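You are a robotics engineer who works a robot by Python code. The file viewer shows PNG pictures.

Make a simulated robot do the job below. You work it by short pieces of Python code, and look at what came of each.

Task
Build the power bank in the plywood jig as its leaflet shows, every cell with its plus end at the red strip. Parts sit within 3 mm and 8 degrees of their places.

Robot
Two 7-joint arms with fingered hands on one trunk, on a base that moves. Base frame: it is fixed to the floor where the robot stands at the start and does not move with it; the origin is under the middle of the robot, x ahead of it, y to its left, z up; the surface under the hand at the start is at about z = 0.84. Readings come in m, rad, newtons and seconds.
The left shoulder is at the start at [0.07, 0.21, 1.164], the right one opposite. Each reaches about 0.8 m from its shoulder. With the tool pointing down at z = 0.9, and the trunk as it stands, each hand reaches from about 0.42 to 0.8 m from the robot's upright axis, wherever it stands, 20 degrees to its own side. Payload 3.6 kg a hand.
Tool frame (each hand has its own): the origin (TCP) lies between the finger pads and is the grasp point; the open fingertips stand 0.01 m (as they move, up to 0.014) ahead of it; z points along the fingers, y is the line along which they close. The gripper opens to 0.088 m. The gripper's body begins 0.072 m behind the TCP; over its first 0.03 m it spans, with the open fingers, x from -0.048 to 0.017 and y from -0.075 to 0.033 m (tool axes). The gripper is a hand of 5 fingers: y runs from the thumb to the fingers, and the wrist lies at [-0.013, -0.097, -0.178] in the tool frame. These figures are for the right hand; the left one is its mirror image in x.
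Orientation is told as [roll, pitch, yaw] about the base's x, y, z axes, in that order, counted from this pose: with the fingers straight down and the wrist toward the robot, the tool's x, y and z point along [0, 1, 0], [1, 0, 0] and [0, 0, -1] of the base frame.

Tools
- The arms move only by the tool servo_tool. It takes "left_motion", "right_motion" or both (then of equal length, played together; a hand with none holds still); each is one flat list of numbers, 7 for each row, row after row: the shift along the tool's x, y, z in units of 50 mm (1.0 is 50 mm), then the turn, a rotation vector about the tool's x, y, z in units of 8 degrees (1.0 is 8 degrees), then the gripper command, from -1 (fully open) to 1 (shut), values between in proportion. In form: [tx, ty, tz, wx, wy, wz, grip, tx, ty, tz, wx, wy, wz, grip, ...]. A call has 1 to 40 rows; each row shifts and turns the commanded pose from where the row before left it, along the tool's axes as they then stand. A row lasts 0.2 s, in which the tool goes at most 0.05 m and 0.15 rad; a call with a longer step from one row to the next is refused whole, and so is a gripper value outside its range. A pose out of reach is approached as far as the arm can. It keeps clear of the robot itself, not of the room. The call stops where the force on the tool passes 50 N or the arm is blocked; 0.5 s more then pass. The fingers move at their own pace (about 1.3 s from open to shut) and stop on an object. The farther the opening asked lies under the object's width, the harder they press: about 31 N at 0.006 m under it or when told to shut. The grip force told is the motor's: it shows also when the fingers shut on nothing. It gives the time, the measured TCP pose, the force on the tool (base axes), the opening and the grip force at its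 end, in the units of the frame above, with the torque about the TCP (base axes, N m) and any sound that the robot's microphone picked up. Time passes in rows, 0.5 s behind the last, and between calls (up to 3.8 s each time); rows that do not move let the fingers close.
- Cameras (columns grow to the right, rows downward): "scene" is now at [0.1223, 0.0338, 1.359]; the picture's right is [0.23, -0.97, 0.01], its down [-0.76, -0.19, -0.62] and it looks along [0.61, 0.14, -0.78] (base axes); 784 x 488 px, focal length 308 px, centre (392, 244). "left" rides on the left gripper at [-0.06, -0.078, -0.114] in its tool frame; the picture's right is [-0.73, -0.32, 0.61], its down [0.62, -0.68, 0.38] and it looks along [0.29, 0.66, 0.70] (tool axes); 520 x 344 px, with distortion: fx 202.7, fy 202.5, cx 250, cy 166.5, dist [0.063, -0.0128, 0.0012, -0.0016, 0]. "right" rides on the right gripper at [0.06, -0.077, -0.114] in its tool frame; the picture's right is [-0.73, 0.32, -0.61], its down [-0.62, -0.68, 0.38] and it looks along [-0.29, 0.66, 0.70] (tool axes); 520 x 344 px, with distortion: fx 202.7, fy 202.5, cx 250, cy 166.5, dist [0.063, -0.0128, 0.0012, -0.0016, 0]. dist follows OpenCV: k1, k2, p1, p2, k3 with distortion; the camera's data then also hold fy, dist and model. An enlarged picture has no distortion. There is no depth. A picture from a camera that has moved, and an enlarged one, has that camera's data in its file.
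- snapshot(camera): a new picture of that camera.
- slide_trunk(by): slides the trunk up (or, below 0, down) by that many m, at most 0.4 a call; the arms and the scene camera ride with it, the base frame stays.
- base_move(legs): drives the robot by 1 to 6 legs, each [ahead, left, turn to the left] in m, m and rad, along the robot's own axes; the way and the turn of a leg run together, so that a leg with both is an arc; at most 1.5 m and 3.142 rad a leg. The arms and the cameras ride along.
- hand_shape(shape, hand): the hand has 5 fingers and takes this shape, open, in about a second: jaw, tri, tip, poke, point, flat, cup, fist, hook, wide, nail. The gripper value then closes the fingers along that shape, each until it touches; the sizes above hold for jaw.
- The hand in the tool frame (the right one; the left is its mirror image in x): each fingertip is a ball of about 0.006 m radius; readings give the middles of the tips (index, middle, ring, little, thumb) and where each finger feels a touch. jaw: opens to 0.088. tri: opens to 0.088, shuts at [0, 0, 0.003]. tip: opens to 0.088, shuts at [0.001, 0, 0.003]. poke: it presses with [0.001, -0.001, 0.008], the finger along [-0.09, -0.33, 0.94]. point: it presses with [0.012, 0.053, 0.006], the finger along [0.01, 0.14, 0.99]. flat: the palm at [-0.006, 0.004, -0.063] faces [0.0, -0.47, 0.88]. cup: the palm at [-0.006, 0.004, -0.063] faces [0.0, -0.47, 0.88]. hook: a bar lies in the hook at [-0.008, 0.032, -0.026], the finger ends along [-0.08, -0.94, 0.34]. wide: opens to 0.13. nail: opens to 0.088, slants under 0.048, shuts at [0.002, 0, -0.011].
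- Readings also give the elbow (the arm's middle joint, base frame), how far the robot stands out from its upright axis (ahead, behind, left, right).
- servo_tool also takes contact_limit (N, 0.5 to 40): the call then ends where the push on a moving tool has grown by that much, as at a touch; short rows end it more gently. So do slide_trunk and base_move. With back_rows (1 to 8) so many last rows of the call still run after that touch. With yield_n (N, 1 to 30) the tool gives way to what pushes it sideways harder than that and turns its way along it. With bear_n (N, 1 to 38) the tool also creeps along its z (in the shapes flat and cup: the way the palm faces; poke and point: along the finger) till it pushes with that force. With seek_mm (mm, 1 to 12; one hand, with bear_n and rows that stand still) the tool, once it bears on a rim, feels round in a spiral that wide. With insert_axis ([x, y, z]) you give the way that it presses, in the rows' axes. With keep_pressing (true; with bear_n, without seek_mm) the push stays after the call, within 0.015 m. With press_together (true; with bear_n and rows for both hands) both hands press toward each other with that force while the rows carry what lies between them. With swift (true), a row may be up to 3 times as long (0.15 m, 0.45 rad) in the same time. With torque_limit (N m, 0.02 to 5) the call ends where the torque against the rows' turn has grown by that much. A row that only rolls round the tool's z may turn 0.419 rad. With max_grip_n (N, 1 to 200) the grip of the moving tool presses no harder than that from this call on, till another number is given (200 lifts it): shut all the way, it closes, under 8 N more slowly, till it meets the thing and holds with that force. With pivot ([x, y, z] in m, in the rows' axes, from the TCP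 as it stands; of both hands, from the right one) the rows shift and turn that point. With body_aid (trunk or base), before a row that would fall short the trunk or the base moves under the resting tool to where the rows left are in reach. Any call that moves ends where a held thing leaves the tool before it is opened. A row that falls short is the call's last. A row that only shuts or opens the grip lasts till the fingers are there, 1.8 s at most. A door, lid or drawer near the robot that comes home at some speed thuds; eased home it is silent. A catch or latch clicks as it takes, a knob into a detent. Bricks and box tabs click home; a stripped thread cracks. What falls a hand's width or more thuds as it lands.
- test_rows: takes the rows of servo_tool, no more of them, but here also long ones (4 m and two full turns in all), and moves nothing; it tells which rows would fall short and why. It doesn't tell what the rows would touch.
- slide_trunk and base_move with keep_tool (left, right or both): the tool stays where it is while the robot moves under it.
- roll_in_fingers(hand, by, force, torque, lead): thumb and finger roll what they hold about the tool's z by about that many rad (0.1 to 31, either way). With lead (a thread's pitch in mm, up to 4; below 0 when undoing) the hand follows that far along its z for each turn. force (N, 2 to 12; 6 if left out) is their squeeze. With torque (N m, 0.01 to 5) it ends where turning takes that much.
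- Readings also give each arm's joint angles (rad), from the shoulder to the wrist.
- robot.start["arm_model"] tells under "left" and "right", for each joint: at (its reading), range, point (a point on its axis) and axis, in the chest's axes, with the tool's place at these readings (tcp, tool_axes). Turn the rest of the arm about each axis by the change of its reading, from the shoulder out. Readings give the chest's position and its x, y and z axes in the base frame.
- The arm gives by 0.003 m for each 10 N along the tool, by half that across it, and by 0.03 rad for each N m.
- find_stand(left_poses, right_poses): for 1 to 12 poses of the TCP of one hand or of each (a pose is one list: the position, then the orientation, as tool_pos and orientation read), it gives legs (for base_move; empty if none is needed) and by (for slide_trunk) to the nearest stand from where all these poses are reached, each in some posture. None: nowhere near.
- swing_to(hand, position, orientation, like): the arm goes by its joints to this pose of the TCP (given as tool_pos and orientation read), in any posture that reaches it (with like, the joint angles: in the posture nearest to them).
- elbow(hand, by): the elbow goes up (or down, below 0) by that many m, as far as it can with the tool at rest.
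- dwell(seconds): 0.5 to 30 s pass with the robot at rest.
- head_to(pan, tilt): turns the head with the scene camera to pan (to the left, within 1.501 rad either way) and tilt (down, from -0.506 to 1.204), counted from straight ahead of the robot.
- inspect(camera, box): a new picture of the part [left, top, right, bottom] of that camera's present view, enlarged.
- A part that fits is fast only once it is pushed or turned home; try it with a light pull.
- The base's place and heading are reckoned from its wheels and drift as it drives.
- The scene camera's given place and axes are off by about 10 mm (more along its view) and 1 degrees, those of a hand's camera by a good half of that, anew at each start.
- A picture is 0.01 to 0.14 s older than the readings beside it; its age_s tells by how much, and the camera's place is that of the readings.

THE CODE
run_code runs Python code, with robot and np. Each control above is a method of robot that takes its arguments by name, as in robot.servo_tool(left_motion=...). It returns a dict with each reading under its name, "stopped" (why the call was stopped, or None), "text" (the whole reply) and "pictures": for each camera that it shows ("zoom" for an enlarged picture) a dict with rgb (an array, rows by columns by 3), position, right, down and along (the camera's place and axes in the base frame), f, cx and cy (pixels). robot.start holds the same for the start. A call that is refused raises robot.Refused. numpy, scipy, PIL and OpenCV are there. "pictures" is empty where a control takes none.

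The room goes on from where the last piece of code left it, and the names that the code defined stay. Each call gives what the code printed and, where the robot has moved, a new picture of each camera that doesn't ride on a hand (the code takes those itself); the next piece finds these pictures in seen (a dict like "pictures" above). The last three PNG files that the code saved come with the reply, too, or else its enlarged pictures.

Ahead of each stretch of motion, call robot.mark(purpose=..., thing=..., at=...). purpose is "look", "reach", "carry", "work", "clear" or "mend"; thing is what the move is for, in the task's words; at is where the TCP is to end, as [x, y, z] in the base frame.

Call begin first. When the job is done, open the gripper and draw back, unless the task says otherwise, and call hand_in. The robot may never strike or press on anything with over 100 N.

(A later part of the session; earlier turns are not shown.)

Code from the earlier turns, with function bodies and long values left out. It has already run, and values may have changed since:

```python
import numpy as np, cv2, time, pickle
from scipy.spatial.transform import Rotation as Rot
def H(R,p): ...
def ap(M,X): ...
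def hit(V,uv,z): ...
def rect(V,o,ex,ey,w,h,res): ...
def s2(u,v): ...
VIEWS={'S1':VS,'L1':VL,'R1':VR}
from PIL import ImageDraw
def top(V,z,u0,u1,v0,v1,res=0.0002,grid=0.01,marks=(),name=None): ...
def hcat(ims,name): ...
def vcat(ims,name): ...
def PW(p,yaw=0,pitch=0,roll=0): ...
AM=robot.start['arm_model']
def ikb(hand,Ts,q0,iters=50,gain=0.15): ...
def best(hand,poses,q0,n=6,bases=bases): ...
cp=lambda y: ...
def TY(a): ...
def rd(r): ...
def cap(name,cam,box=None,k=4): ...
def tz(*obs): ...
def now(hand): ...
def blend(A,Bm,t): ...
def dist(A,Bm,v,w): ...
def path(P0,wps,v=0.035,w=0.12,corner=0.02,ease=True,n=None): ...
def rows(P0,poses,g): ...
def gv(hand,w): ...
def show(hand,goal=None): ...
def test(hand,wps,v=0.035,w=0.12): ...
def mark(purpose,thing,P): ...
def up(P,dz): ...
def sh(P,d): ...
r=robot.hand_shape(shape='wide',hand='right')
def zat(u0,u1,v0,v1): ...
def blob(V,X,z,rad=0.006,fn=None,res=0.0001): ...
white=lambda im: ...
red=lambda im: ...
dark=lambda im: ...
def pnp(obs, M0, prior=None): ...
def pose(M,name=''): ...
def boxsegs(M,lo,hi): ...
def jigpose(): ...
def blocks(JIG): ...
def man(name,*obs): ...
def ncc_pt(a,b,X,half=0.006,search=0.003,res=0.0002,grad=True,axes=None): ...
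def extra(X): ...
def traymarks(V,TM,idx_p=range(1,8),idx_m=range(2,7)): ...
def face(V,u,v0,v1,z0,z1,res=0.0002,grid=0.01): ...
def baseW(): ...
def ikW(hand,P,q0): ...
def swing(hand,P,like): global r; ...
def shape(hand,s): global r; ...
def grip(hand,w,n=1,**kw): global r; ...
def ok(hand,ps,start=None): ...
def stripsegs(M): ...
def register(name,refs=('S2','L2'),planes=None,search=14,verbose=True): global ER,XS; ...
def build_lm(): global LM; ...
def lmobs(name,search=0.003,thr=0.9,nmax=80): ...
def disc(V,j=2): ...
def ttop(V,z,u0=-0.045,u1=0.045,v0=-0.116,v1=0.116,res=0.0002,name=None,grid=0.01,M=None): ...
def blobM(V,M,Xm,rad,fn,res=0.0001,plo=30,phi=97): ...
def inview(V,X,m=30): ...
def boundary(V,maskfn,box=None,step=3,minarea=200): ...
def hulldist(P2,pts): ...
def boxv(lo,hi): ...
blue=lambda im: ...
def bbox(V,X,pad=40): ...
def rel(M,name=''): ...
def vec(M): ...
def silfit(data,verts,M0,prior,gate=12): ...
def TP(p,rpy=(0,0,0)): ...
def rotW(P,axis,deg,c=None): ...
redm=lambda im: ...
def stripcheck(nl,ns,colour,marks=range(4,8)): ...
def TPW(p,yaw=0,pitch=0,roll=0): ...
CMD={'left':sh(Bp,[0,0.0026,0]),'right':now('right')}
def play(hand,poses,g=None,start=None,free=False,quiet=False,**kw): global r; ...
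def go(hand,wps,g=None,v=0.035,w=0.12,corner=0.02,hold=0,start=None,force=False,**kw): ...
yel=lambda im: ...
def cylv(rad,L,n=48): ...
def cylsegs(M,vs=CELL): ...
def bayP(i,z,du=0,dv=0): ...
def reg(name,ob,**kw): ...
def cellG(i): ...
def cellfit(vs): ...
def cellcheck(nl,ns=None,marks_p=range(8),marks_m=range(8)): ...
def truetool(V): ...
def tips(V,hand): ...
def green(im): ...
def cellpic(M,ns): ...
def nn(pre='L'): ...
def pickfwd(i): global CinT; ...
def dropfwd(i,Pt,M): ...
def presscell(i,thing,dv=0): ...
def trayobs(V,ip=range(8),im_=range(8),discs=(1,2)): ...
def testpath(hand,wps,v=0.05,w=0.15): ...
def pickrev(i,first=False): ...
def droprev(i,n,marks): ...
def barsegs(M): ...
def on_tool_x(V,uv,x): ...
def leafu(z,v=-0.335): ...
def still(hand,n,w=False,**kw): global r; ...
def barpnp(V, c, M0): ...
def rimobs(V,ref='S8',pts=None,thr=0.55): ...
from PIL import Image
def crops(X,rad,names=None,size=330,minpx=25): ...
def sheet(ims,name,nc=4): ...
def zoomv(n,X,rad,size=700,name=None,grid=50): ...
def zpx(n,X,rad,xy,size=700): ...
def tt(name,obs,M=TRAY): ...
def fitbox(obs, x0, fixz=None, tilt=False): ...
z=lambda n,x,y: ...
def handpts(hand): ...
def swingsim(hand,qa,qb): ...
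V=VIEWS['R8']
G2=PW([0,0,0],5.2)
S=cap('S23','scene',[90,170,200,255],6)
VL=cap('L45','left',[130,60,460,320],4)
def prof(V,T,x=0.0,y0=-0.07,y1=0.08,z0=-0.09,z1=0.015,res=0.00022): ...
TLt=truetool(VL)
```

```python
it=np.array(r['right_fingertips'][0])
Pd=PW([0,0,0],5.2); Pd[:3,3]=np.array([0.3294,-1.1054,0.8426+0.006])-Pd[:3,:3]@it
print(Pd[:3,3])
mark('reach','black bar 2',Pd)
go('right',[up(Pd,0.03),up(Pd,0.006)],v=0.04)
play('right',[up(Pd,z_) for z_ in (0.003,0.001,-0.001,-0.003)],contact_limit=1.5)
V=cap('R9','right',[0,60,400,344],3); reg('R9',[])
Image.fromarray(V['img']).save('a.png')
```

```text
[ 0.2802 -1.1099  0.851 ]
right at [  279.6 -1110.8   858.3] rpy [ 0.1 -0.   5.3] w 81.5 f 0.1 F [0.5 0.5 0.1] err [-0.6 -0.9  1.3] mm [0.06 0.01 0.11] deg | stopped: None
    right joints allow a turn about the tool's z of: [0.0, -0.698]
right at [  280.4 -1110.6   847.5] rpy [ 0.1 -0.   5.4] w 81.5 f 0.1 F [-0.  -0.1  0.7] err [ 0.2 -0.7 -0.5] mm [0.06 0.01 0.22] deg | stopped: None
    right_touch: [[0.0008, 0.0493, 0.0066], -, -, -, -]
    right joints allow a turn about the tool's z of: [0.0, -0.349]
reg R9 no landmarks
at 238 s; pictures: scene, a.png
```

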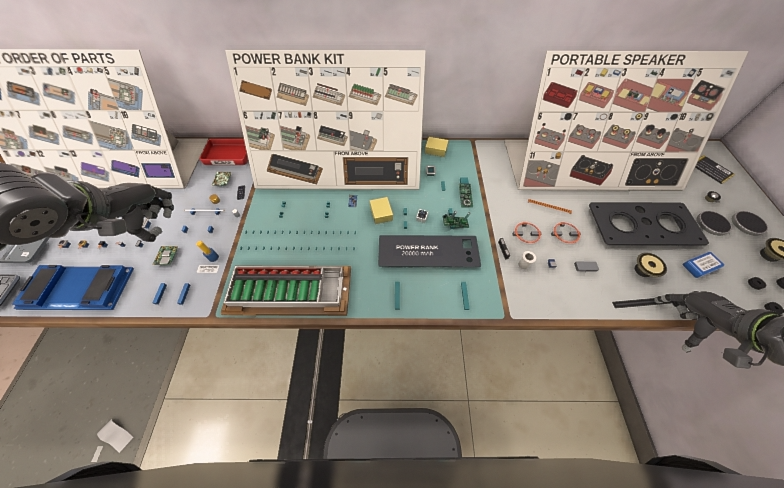

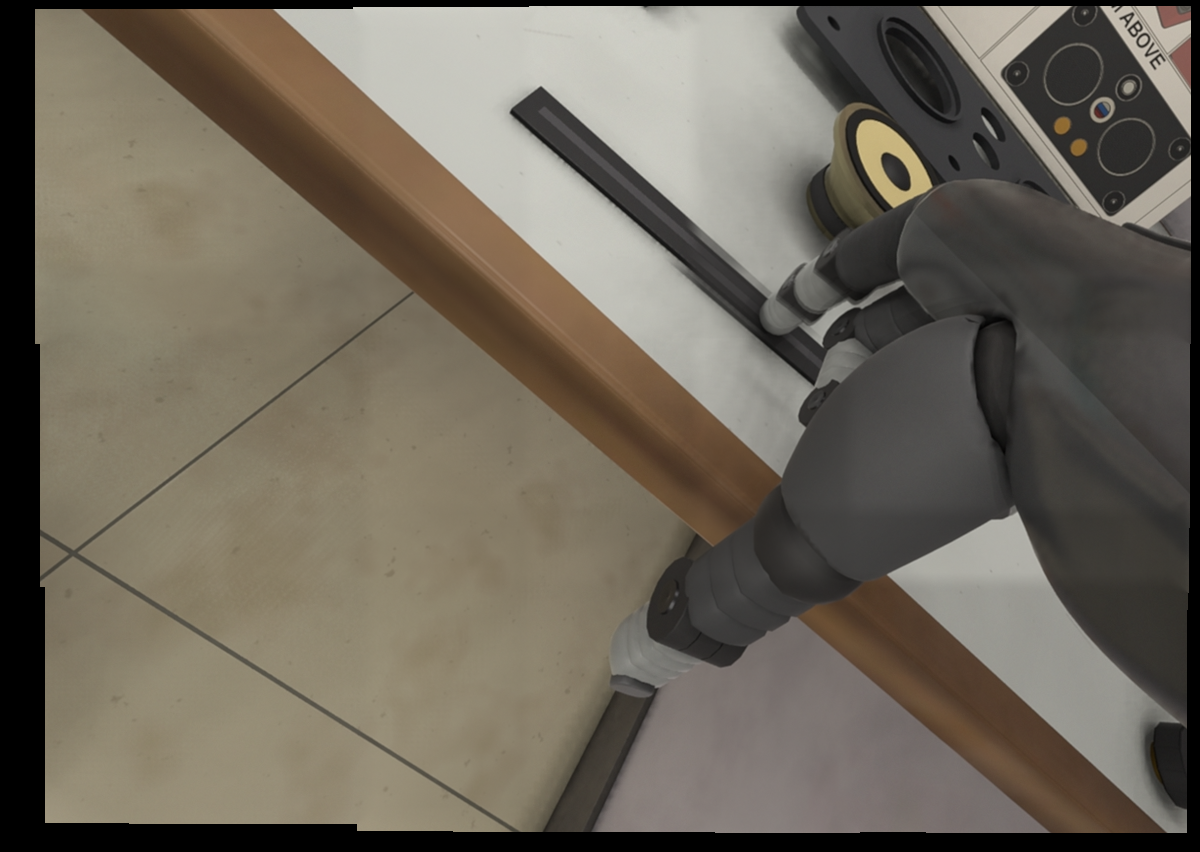

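```python
P0=now('right'); CMD['right']=P0
d=-P0[:3,1]*np.array([1,1,0])
mark('work','black bar 2',sh(P0,d*0.016))
play('right',[sh(P0,d*x) for x in (0.002,0.006,0.010,0.014,0.016)],bear_n=1.5)
S=cap('S24','scene',[590,250,730,330],6); S['dx']=VIEWS['S17']['dx'].copy()
V=cap('R10','right',[100,0,360,172],4); reg('R10',[])
vcat([top(S,0.8426,0.285,0.355,-1.21,-1.0,res=0.00016),top(V,0.8426,0.285,0.355,-1.21,-1.0,res=0.00016)],'a.png')
```

```text
right at [  265.5 -1111.4   849.8] rpy [ 0.1 -0.1  5.3] w 75.8 f 0.1 F [ 0.8 -0.   2. ] err [1.  0.7 2.3] mm [ 0.01 -0.11 -0.11] deg | stopped: None
    right_touch: [[0.0014, 0.0417, 0.0079], -, -, -, -]
    right joints allow a turn about the tool's z of: [0.0, -0.698]
reg R10 no landmarks
at 242 s; pictures: scene, a.png
```

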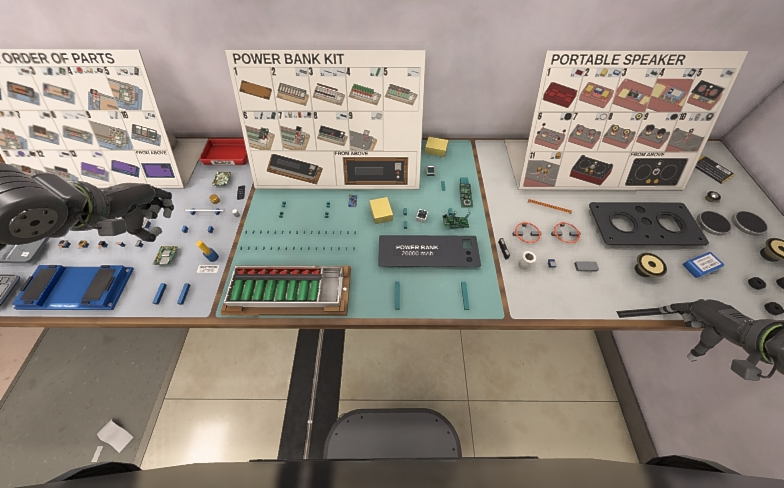

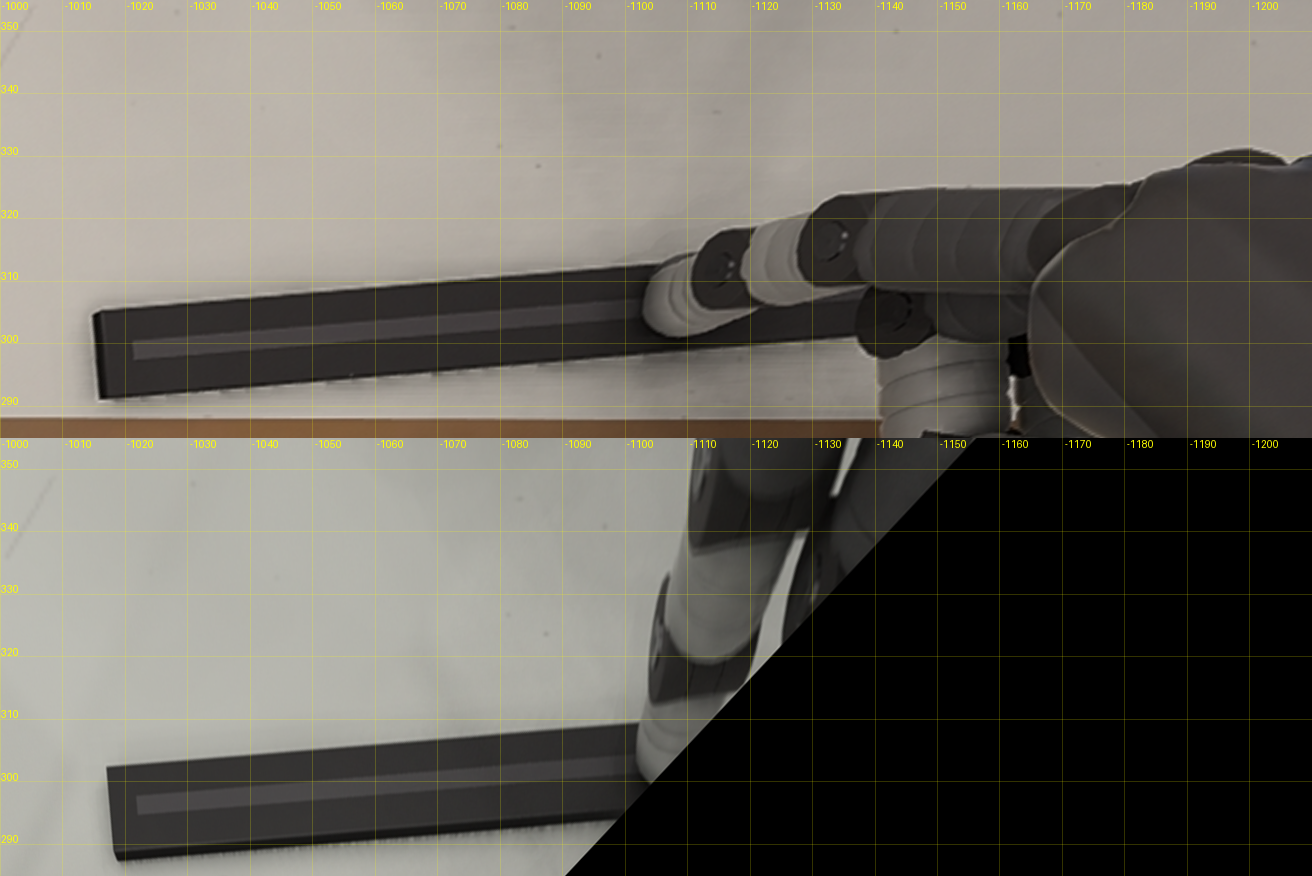

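```python
CMD['right']=now('right')
G2=PW([0.3062,-1.1057,0.835],4.9)
mark('reach','black bar 2',G2)
ps=path(CMD['right'],[up(CMD['right'],0.016),up(G2,0.028),up(G2,0.014)],v=0.012,corner=0.01)
n=len(ps); print(n)
g=np.concatenate([[-1],np.full(n-1,gv('right',0.024))])
play('right',ps,g)
S=cap('S25','scene',[590,250,730,330],6); S['dx']=VIEWS['S17']['dx'].copy()
V=cap('R11','right',[80,0,400,344],4); reg('R11',[])
vcat([top(S,0.8426,0.285,0.335,-1.21,-1.0,res=0.00016),top(V,0.8426,0.285,0.335,-1.21,-1.0,res=0.00016,marks=list(tips(V,'right')))],'a.png'); Image.fromarray(V['img']).save('b.png'); print(r['right_fingertips'])
```

```text
8
right at [  305.8 -1105.2   849.5] rpy [0.2 0.2 5. ] w 23.7 f 0.0 F [ 0.8  0.1 -0.1] err [-0.4  0.5  0.5] mm [0.15 0.24 0.06] deg | stopped: None
    right joints allow a turn about the tool's z of: [0.0, -0.349]
reg R11 no landmarks
[[0.0011, 0.0179, -0.0103], [-0.009, -0.0025, -0.0397], [-0.0208, -0.0063, -0.0459], [-0.0321, -0.0075, -0.0524], [0.0016, -0.0179, -0.0105]]
at 245 s; pictures: scene, a.png, b.png
```

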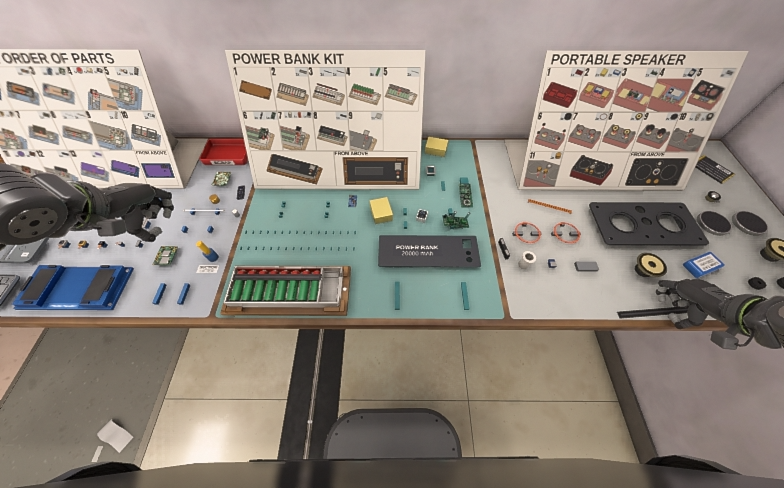

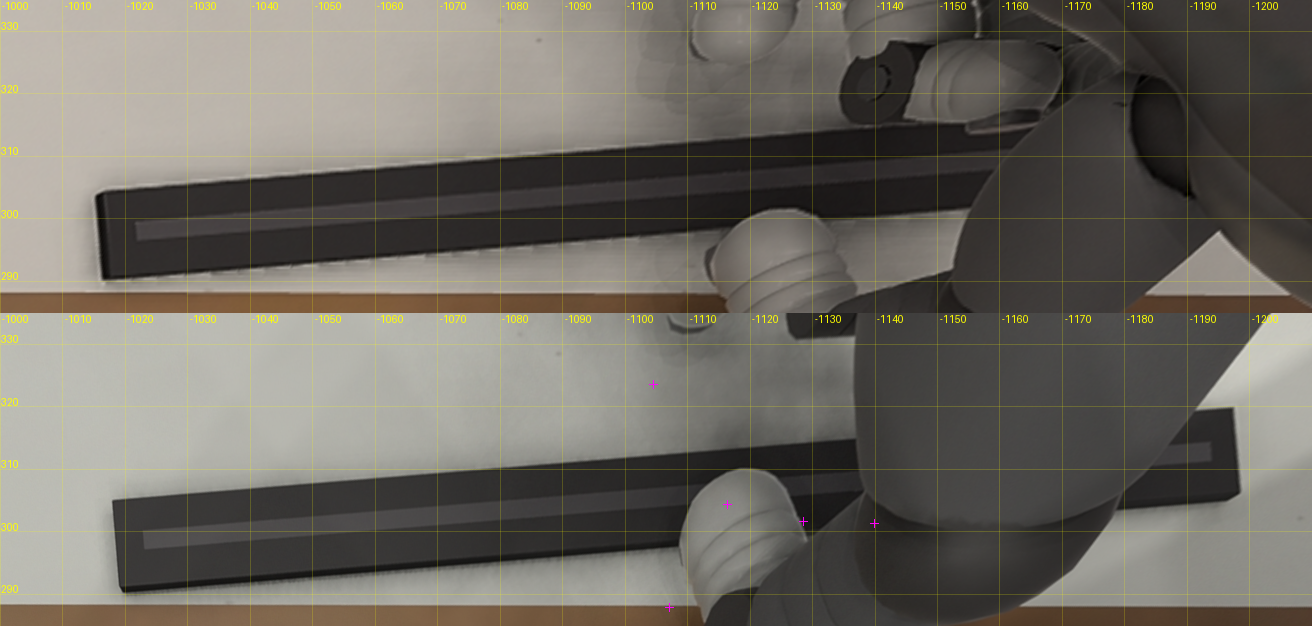

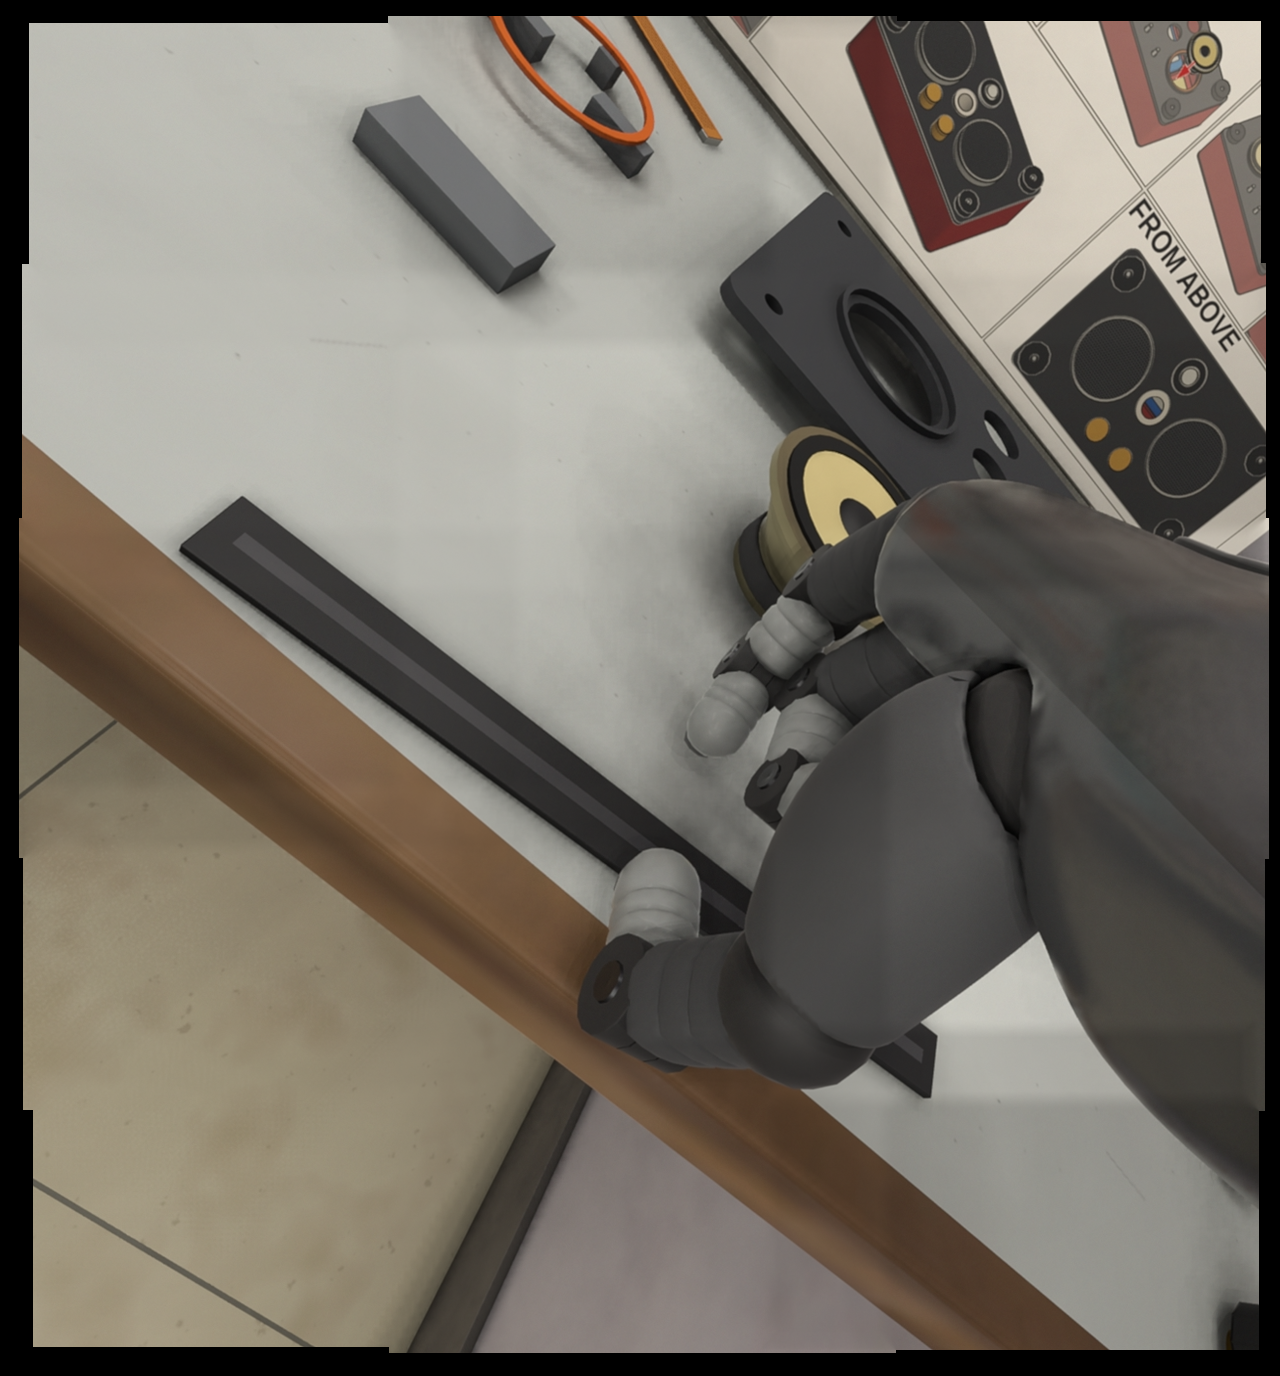

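```python
CMD['right']=now('right')
G2=PW([0.3048,-1.1078,0.8365],4.8)
play('right',[up(G2,0.009),up(G2,0.004),up(G2,0.002)])
still('right',4,bear_n=3)
still('right',2,None,bear_n=3,max_grip_n=5)
CMD['right']=now('right'); G2n=CMD['right'].copy()
mark('carry','black bar 2',TPW([-15.9,18.6,15]))
play('right',[up(G2n,0.004),up(G2n,0.010),up(G2n,0.016),up(G2n,0.02)])
V=cap('R12','right',[80,0,400,344],4); reg('R12',[]); Image.fromarray(V['img']).save('b.png')
S=cap('S26','scene',[590,250,730,330],6); S['dx']=VIEWS['S17']['dx'].copy(); Image.fromarray(S['img']).save('a.png')
```

```text
right at [  304.6 -1108.8   836.9] rpy [-0.2  0.1  4.7] w 23.9 f 0.1 F [ 0.2 -1.1  0. ] err [-0.2 -1.  -1.6] mm [-0.23  0.04 -0.12] deg | stopped: None
    right joints allow a turn about the tool's z of: [0.0, 0.0]
right at [  305.7 -1108.8   836. ] rpy [-0.2  0.1  4.6] w 23.9 f 0.1 F [0.6 0.2 1.4] | stopped: None
    right_touch: [[0.0044, 0.0148, -0.0038], -, -, -, -]
    right hand out of reach, approached as far as the arm can: row 4 (row 4: joint 3, 5 at its end (1 is at the shoulder); short by 0.0 m and 0.0 rad)
    right joints allow a turn about the tool's z of: [0.0, 0.0]
    tips [[1.8, 17.6, -10.5], [1.6, -17.9, -10.5]]
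right at [  305.7 -1108.6   836.1] rpy [-0.2  0.1  4.7] w 8.6 f 5.2 F [-0.3 -0.1  0.8] | stopped: None
    right_touch: [[-0.0005, 0.0044, -0.0061], -, -, -, [-0.0017, -0.0087, -0.0051]]
    right joints allow a turn about the tool's z of: [0.0, 0.0]
    tips [[2.8, 8.7, -10.0], [2.3, -12.2, -11.0]]
right at [  304.  -1108.6   854. ] rpy [-0.2  0.1  4.7] w 0.0 f 3.5 F [-0.1 -0.9 -0.3] err [-1.8  0.  -2.1] mm [0. 0. 0.] deg | stopped: stopped in row 4 (right hand): the held thing left the tool; the commanded pose is now the measured one
    right joints allow a turn about the tool's z of: [0.0, -0.349]
    stopped in row 4 (right hand): the held thing left the tool; the commanded pose is now the measured one
reg R12 no landmarks
at 250 s; pictures: scene, b.png, a.png
```

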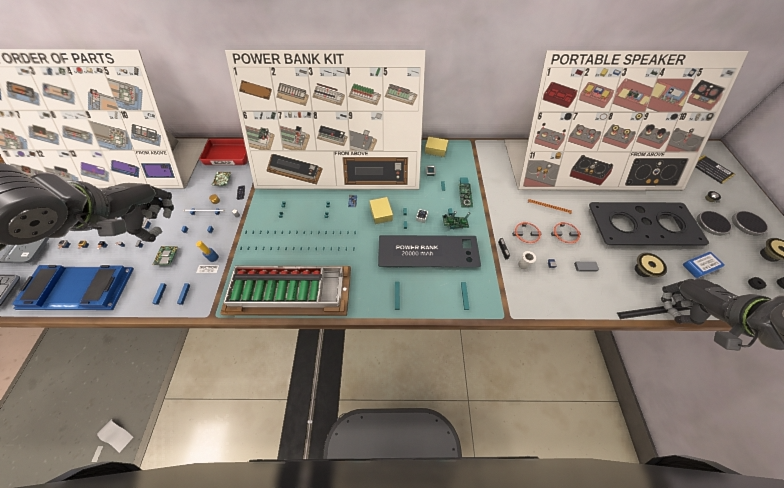

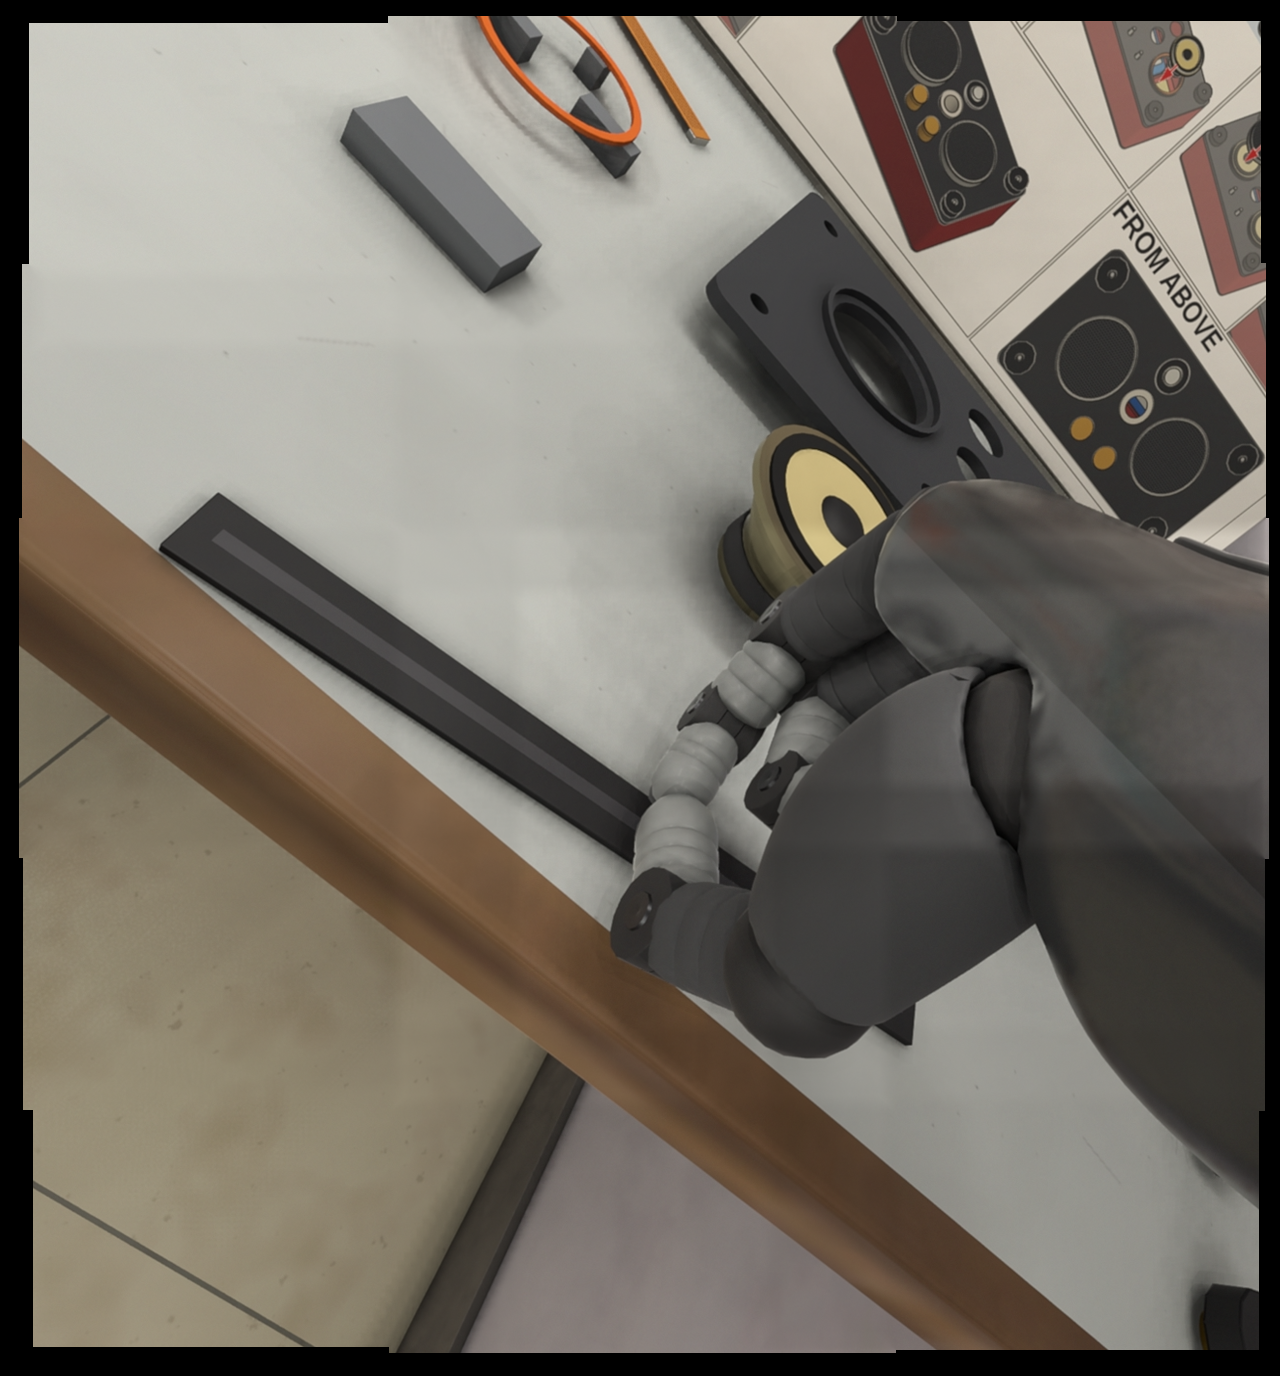

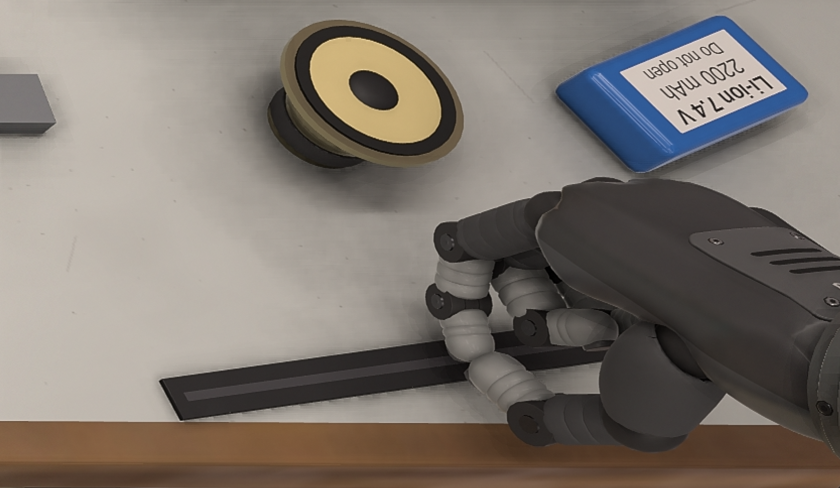

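```python
print(r['right_joint angles'], r['right_elbow'], np.round(baseW()[:3,3],3))
for n in ['R8','R9','R10','R11','R12']: print(n,VIEWS[n]['rd'].get('right_joint angles'))
S=VIEWS['S26']; V=VIEWS['R12']
vcat([top(S,0.8426,0.28,0.335,-1.21,-1.0,res=0.00016),top(V,0.8439,0.28,0.335,-1.21,-1.0,res=0.00016,marks=list(tips(V,'right')))],'a.png')
def family(hand,P,n=400,seed=0):
    rg=np.array(AM[hand]['range']); rs=np.random.RandomState(seed); q0=rs.uniform(rg[:,0],rg[:,1],(n,7))
    q,m,el=ikb(hand,np.tile(np.linalg.inv(baseW())@P,(n,1,1)),q0,iters=80,gain=0.0); k=m>0
    return q[k],m[k],ap(baseW(),el[k])
q,m,el=family('right',PW([0.307,-1.107,0.835],7.5))
o=np.argsort(el[:,2])
for i in o[::max(1,len(o)//45)]: print(np.round(q[i],2),round(m[i],2),np.round(el[i],3))
```

```text
[1.278, 1.66, -2.136, 1.595, 2.452, -0.11, -0.986] [0.3415, -1.029, 1.2499] [-0.049 -0.57   1.265]
R8 [1.002, 1.763, -1.635, 1.716, 1.871, -0.311, -0.377]
R9 [1.504, 1.724, -2.36, 1.607, 2.515, -0.14, -1.117]
R10 [1.503, 1.775, -2.356, 1.637, 2.496, -0.148, -1.134]
R11 [1.328, 1.646, -2.192, 1.585, 2.506, -0.112, -1.037]
R12 [1.278, 1.66, -2.136, 1.595, 2.452, -0.11, -0.986]
[-0.1   0.34  0.9   1.6   0.82 -1.41 -0.95] 0.01 [ 0.023 -0.912  0.977]
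[-0.15  0.38  0.85  1.6   0.87 -1.36 -0.9 ] 0.06 [ 0.01  -0.923  0.983]
[-0.22  0.44  0.79  1.6   0.94 -1.28 -0.84] 0.13 [-0.006 -0.938  0.992]
[-0.28  0.5   0.74  1.6   1.   -1.22 -0.8 ] 0.2 [-0.018 -0.952  1.003]
[ 2.78  2.56 -2.48  1.6  -2.06  1.11  2.41] 0.01 [-0.033 -0.974  1.021]
[ 2.76  2.54 -2.49  1.6   1.1  -1.09 -0.71] 0.03 [-0.036 -0.979  1.026]
[-0.41  0.64  0.63  1.6   1.13 -1.05 -0.69] 0.36 [-0.04  -0.986  1.033]
[ 2.7   2.48 -2.54  1.6   1.16 -1.02 -0.68] 0.03 [-0.043 -0.993  1.04 ]
[-0.63  0.89  0.47  1.6   1.34 -0.76 -0.56] 0.52 [-0.052 -1.037  1.096]
[-0.73  1.02  0.41  1.6   1.45 -0.61 -0.53] 0.42 [-0.046 -1.058  1.127]
[-0.8   1.1   0.38  1.6  -1.62  0.52  2.63] 0.35 [-0.039 -1.069  1.148]
[-0.92  1.22  0.36  1.6   1.65 -0.38 -0.51] 0.23 [-0.024 -1.083  1.179]
[1.39 0.36 2.27 1.6  2.32 1.4  0.71] 0.01 [ 0.305 -0.917  1.189]
[-1.02  1.3   0.37  1.6   1.77 -0.3  -0.55] 0.14 [-0.011 -1.089  1.197]
[-1.05  1.32  0.37  1.6   1.8  -0.27 -0.57] 0.11 [-0.008 -1.091  1.201]
[-1.06  1.33  0.38  1.6   1.82 -0.26 -0.58] 0.09 [-0.006 -1.091  1.203]
[-1.09  1.34  0.39  1.6  -1.29  0.25  2.55] 0.07 [-0.003 -1.092  1.207]
[-1.09  1.35  0.39  1.6   1.86 -0.25 -0.6 ] 0.06 [-0.003 -1.093  1.207]
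[-1.1   1.35  0.39  1.6   1.87 -0.24 -0.61] 0.05 [-0.001 -1.093  1.208]
[-1.11  1.35  0.39  1.6   1.88 -0.24 -0.61] 0.05 [-0.001 -1.093  1.209]
[-1.11  1.36  0.4   1.6  -1.26  0.23  2.53] 0.04 [-0.001 -1.093  1.209]
[-1.13  1.37  0.41  1.6  -1.23  0.22  2.51] 0.02 [ 0.002 -1.094  1.212]
[1.51 0.46 2.37 1.6  2.2  1.28 0.61] 0.13 [ 0.298 -0.943  1.219]
[ 1.68  1.68 -2.51  1.6   2.35 -0.13 -0.97] 0.05 [ 0.022 -1.098  1.232]
[ 1.63  1.68 -2.48  1.6  -0.74  0.12  2.13] 0.09 [ 0.024 -1.098  1.234]
[ 1.53  1.66 -2.39  1.6  -0.61  0.11  2.01] 0.18 [ 0.027 -1.098  1.237]
[ 1.39  1.65 -2.27  1.6  -0.46  0.1   1.88] 0.29 [ 0.03  -1.099  1.239]
[ 1.6   0.55  2.45  1.6  -1.03 -1.18 -2.6 ] 0.12 [ 0.287 -0.964  1.24 ]
[ 1.28  1.65 -2.18  1.6  -0.35  0.1   1.77] 0.39 [ 0.033 -1.099  1.241]
[ 1.22  1.64 -2.12  1.6   2.86 -0.1  -1.42] 0.01 [ 0.034 -1.099  1.242]
[1.6  0.56 2.45 1.6  2.1  1.17 0.53] 0.11 [ 0.286 -0.966  1.242]
[ 1.15  1.64 -2.06  1.6  -0.22  0.09  1.66] 0.51 [ 0.035 -1.099  1.243]
[ 1.07  1.64 -1.98  1.6  -0.15  0.09  1.59] 0.58 [ 0.036 -1.099  1.244]
[ 1.04  1.64 -1.95  1.6  -0.12  0.09  1.57] 0.61 [ 0.037 -1.099  1.245]
[ 0.97  1.64 -1.89  1.6  -0.06  0.09  1.51] 0.68 [ 0.038 -1.099  1.245]
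[ 0.77  1.63 -1.7   1.6   0.09  0.09  1.37] 0.86 [ 0.041 -1.099  1.247]
[ 0.74  1.63 -1.67  1.6   0.12  0.09  1.35] 0.89 [ 0.041 -1.099  1.248]
[ 0.71  1.63 -1.64  1.6   0.14  0.09  1.32] 0.91 [ 0.042 -1.099  1.248]
[ 0.64  1.63 -1.58  1.6   0.19  0.09  1.28] 0.91 [ 0.043 -1.099  1.249]
[ 0.52  1.63 -1.47  1.6   0.28  0.1   1.2 ] 0.91 [ 0.044 -1.099  1.25 ]
[ 0.48  1.63 -1.43  1.6  -2.84 -0.1  -1.97] 0.02 [ 0.045 -1.099  1.25 ]
[ 0.4   1.63 -1.35  1.6   0.36  0.1   1.12] 0.91 [ 0.046 -1.099  1.251]
[ 0.39  1.63 -1.34  1.6  -2.78 -0.1  -2.02] 0.09 [ 0.046 -1.099  1.251]
[ 0.34  1.63 -1.3   1.6  -2.74 -0.1  -2.05] 0.12 [ 0.047 -1.099  1.252]
[ 0.24  1.64 -1.2   1.6   0.47  0.1   1.02] 0.91 [ 0.048 -1.099  1.253]
[ 0.15  1.64 -1.12  1.6  -2.61 -0.11 -2.17] 0.25 [ 0.05  -1.099  1.254]
[ 0.07  1.64 -1.05  1.6   0.59  0.11  0.91] 0.91 [ 0.051 -1.099  1.255]
[-0.04  1.65 -0.95  1.6   0.67  0.12  0.84] 0.91 [ 0.054 -1.099  1.256]
[-0.13  1.65 -0.87  1.6   0.74  0.12  0.78] 0.91 [ 0.056 -1.098  1.258]
[-0.29  1.67 -0.73  1.6  -2.27 -0.14 -2.47] 0.53 [ 0.06  -1.098  1.26 ]
[ 2.78  1.47  2.48  1.6  -2.21 -0.15 -2.53] 0.09 [ 0.063 -1.098  1.262]
[1.7  0.66 2.53 1.6  2.01 1.05 0.46] 0.03 [ 0.269 -0.99   1.262]
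[ 2.7   1.45  2.54  1.6  -2.14 -0.16 -2.58] 0.03 [ 0.067 -1.097  1.264]
[ 1.74  0.71  2.56  1.6  -1.17 -1.   -2.71] 0.0 [ 0.259 -1.     1.27 ]
[-0.67  1.74 -0.45  1.6   1.22  0.22  0.4 ] 0.48 [ 0.082 -1.095  1.272]
[-0.87  1.85 -0.36  1.6  -1.7  -0.34 -2.85] 0.16 [ 0.112 -1.088  1.284]
at 250 s; pictures: a.png
```

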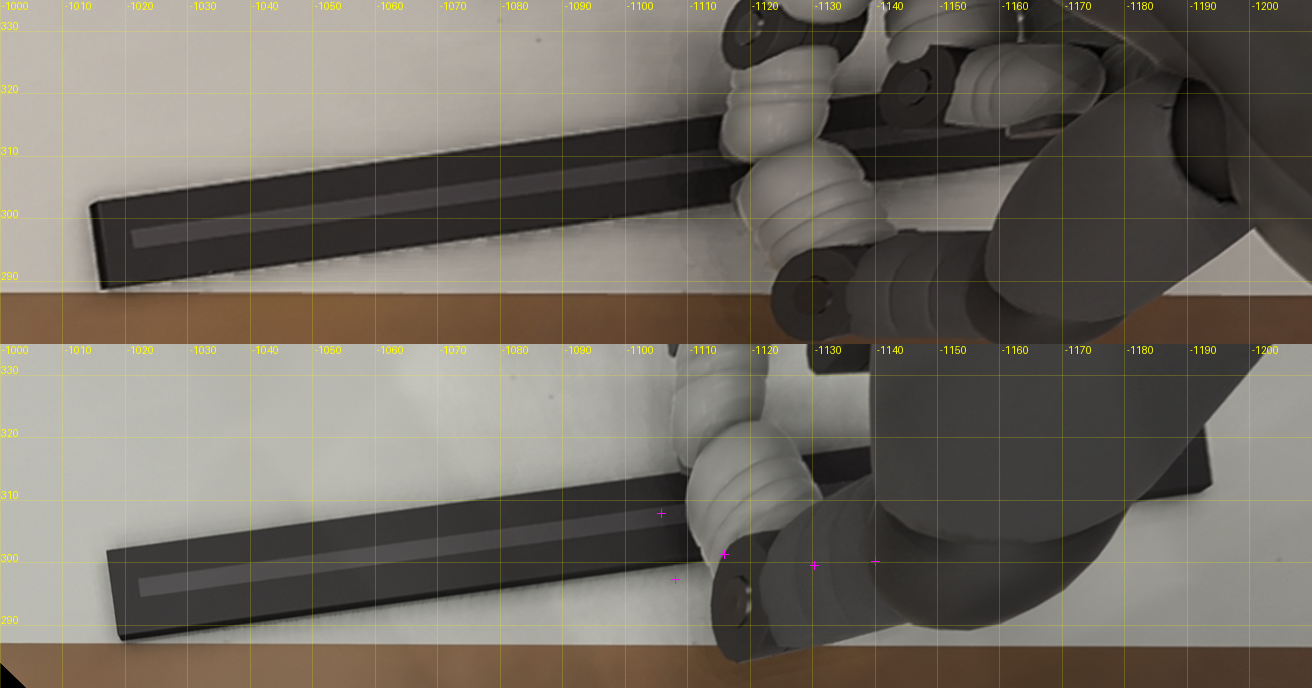

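```python
G2=PW([0.3083,-1.1066,0.835],8.0)
mark('mend','black bar 2',G2)
r=robot.slide_trunk(by=-0.07,keep_tool='both'); show('right'); show('left'); print(r['right_joint angles'],np.round(baseW()[:3,3],3))
CMD['right']=now('right'); CMD['left']=now('left')
g=gv('right',0.024)
P=up(G2,0.012)
play('right',[blend(CMD['right'],P,0.5),P,P],g)
print(r['right_joint angles'],r['right_width'])
V=cap('R13','right',[80,0,400,344],4); reg('R13',[])
top(V,0.8426,0.28,0.335,-1.21,-1.0,res=0.00016,marks=list(tips(V,'right')),name='a.png')
```

```text
right at [  304.  -1108.3   854.9] rpy [-0.2  0.1  4.7] w 0.0 f 4.4 F [ 0.4 -0.2  0.5] | stopped: None
left at [ 400.4 -171.5 1000.1] rpy [-0.  -0.5 -5.1] w 21.6 f 0.1 F [-0.5 -0.4  0. ] | stopped: None
[0.974, 1.806, -1.682, 1.745, 1.958, -0.239, -0.473] [-0.05  -0.57   1.198]
right at [  307.8 -1106.3   846.9] rpy [-0.2  0.2  7.9] w 23.0 f 0.1 F [0.1 0.2 0.4] err [-0.5  0.3 -0.1] mm [-0.25  0.14 -0.06] deg | stopped: None
    right joints allow a turn about the tool's z of: [0.0, -1.571]
[1.054, 1.777, -1.752, 1.703, 2.079, -0.272, -0.649] 0.023
reg R13 no landmarks
at 253 s; pictures: scene, a.png
```

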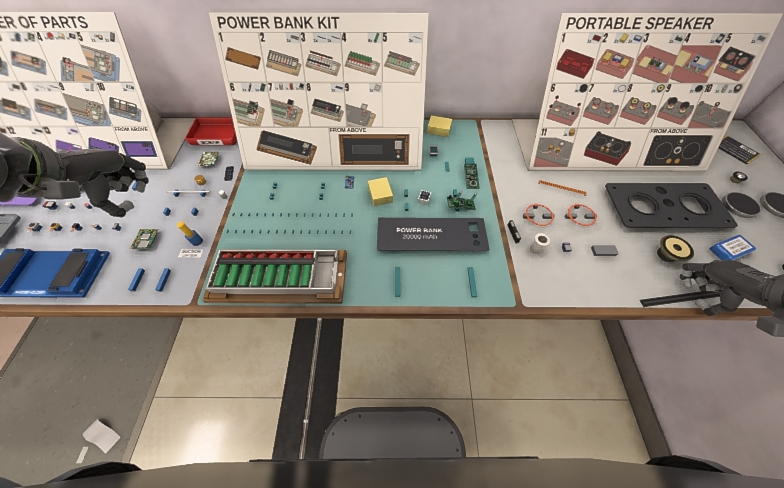

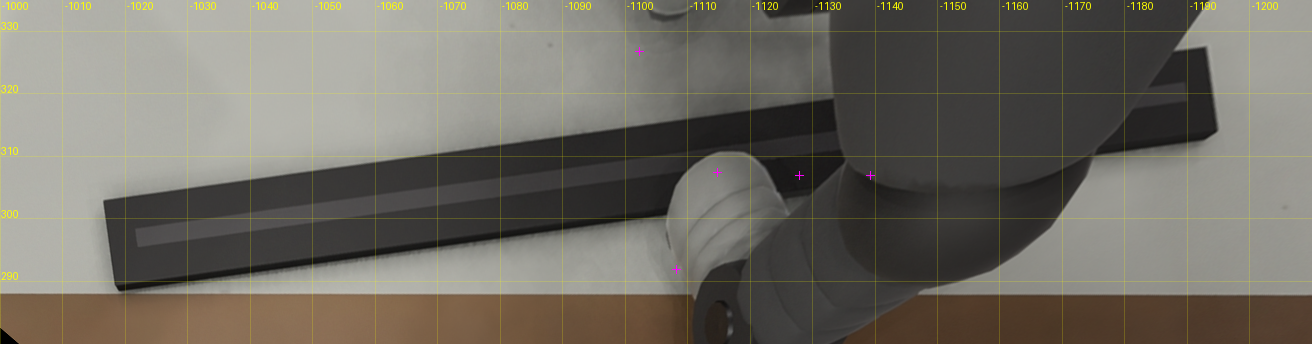

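```python
G2=PW([0.3086,-1.1058,0.8365],8.0)
mark('reach','black bar 2',G2)
play('right',[up(G2,0.005),up(G2,0.002)])
still('right',5,bear_n=3); print(r['right_joint angles'],r.get('right_mean force'))
```

```text
right at [  308.5 -1106.5   838.3] rpy [-0.2  0.2  7.9] w 23.3 f 0.0 F [ 0.1  1.1 -0. ] err [-0.1 -0.7 -0.2] mm [-0.25  0.14 -0.06] deg | stopped: None
    right joints allow a turn about the tool's z of: [0.0, -1.571]
right at [  308.3 -1105.3   836.5] rpy [-0.2  0.1  7.9] w 24.1 f 0.2 F [0.  0.8 2.6] | stopped: None
    right_touch: [[0.0055, 0.0142, -0.0052], -, -, -, -]
    right joints allow a turn about the tool's z of: [0.0, -1.571]
    tips [[2.2, 16.3, -11.7], [1.3, -17.5, -12.1]]
[1.07, 1.751, -1.798, 1.682, 2.128, -0.243, -0.7] [-0.15, 0.06, 1.06]
at 255 s; pictures: scene
```

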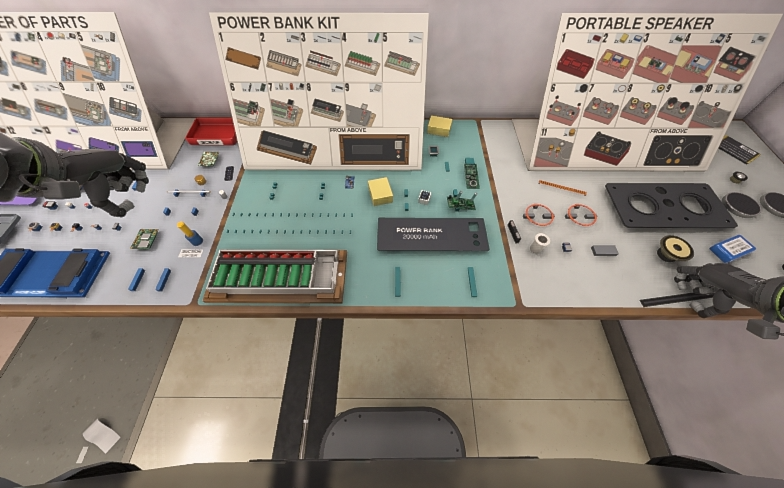

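```python
still('right',4,bear_n=4); print(r['right_joint angles'],r.get('right_mean force'))
V=cap('R14','right',[200,140,320,260],6); reg('R14',[]); 
S=cap('S27','scene',[660,265,730,320],6)
hcat([Image.fromarray(V['img']),Image.fromarray(S['img']).resize((840,660))],'a.png')
```

```text
right at [  308.1 -1105.2   836.8] rpy [-0.3  0.1  7.9] w 23.7 f 0.1 F [-0.8  0.   4.3] | stopped: None
    right_touch: [[0.0056, 0.0144, -0.0052], -, -, -, [0.0006, -0.0176, -0.0043]]
    right joints allow a turn about the tool's z of: [0.0, -1.571]
    tips [[2.1, 18.3, -10.8], [0.5, -17.8, -11.1]]
[1.07, 1.752, -1.799, 1.682, 2.129, -0.241, -0.702] [-0.41, 0.03, 3.47]
reg R14 no landmarks
at 256 s; pictures: scene, a.png
```

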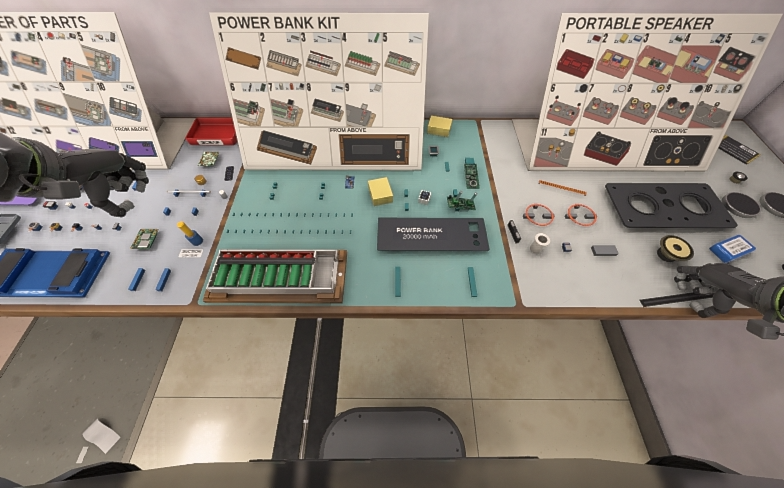

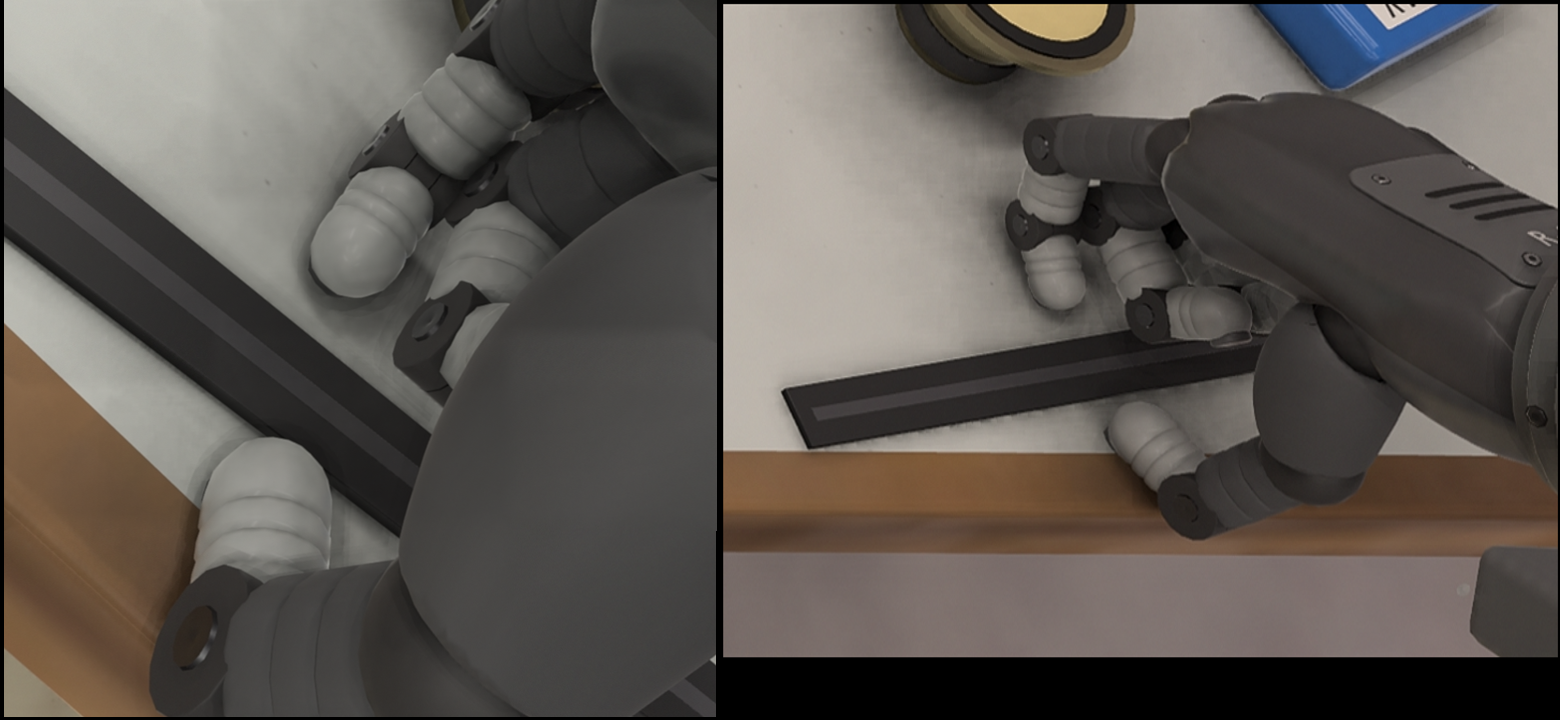

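```python
still('right',3,None,bear_n=4,max_grip_n=5); print(r['right_joint angles'],r.get('right_mean force'))
V=cap('R15','right',[80,0,400,344],4); reg('R15',[]); Image.fromarray(V['img']).save('a.png')
```

```text
right at [  308.6 -1105.1   836.4] rpy [-0.2  0.1  7.9] w 10.2 f 5.1 F [ 0.9 -0.5  3.6] | stopped: None
    right_touch: [[0.0021, 0.0065, -0.0059], -, -, -, [-0.0006, -0.0083, -0.0065]]
    right joints allow a turn about the tool's z of: [0.0, -1.571]
    tips [[3.5, 8.5, -11.1], [2.5, -13.6, -11.1]]
[1.066, 1.751, -1.796, 1.684, 2.126, -0.241, -0.696] [1.13, 0.42, 4.3]
reg R15 no landmarks
at 258 s; pictures: scene, a.png
```

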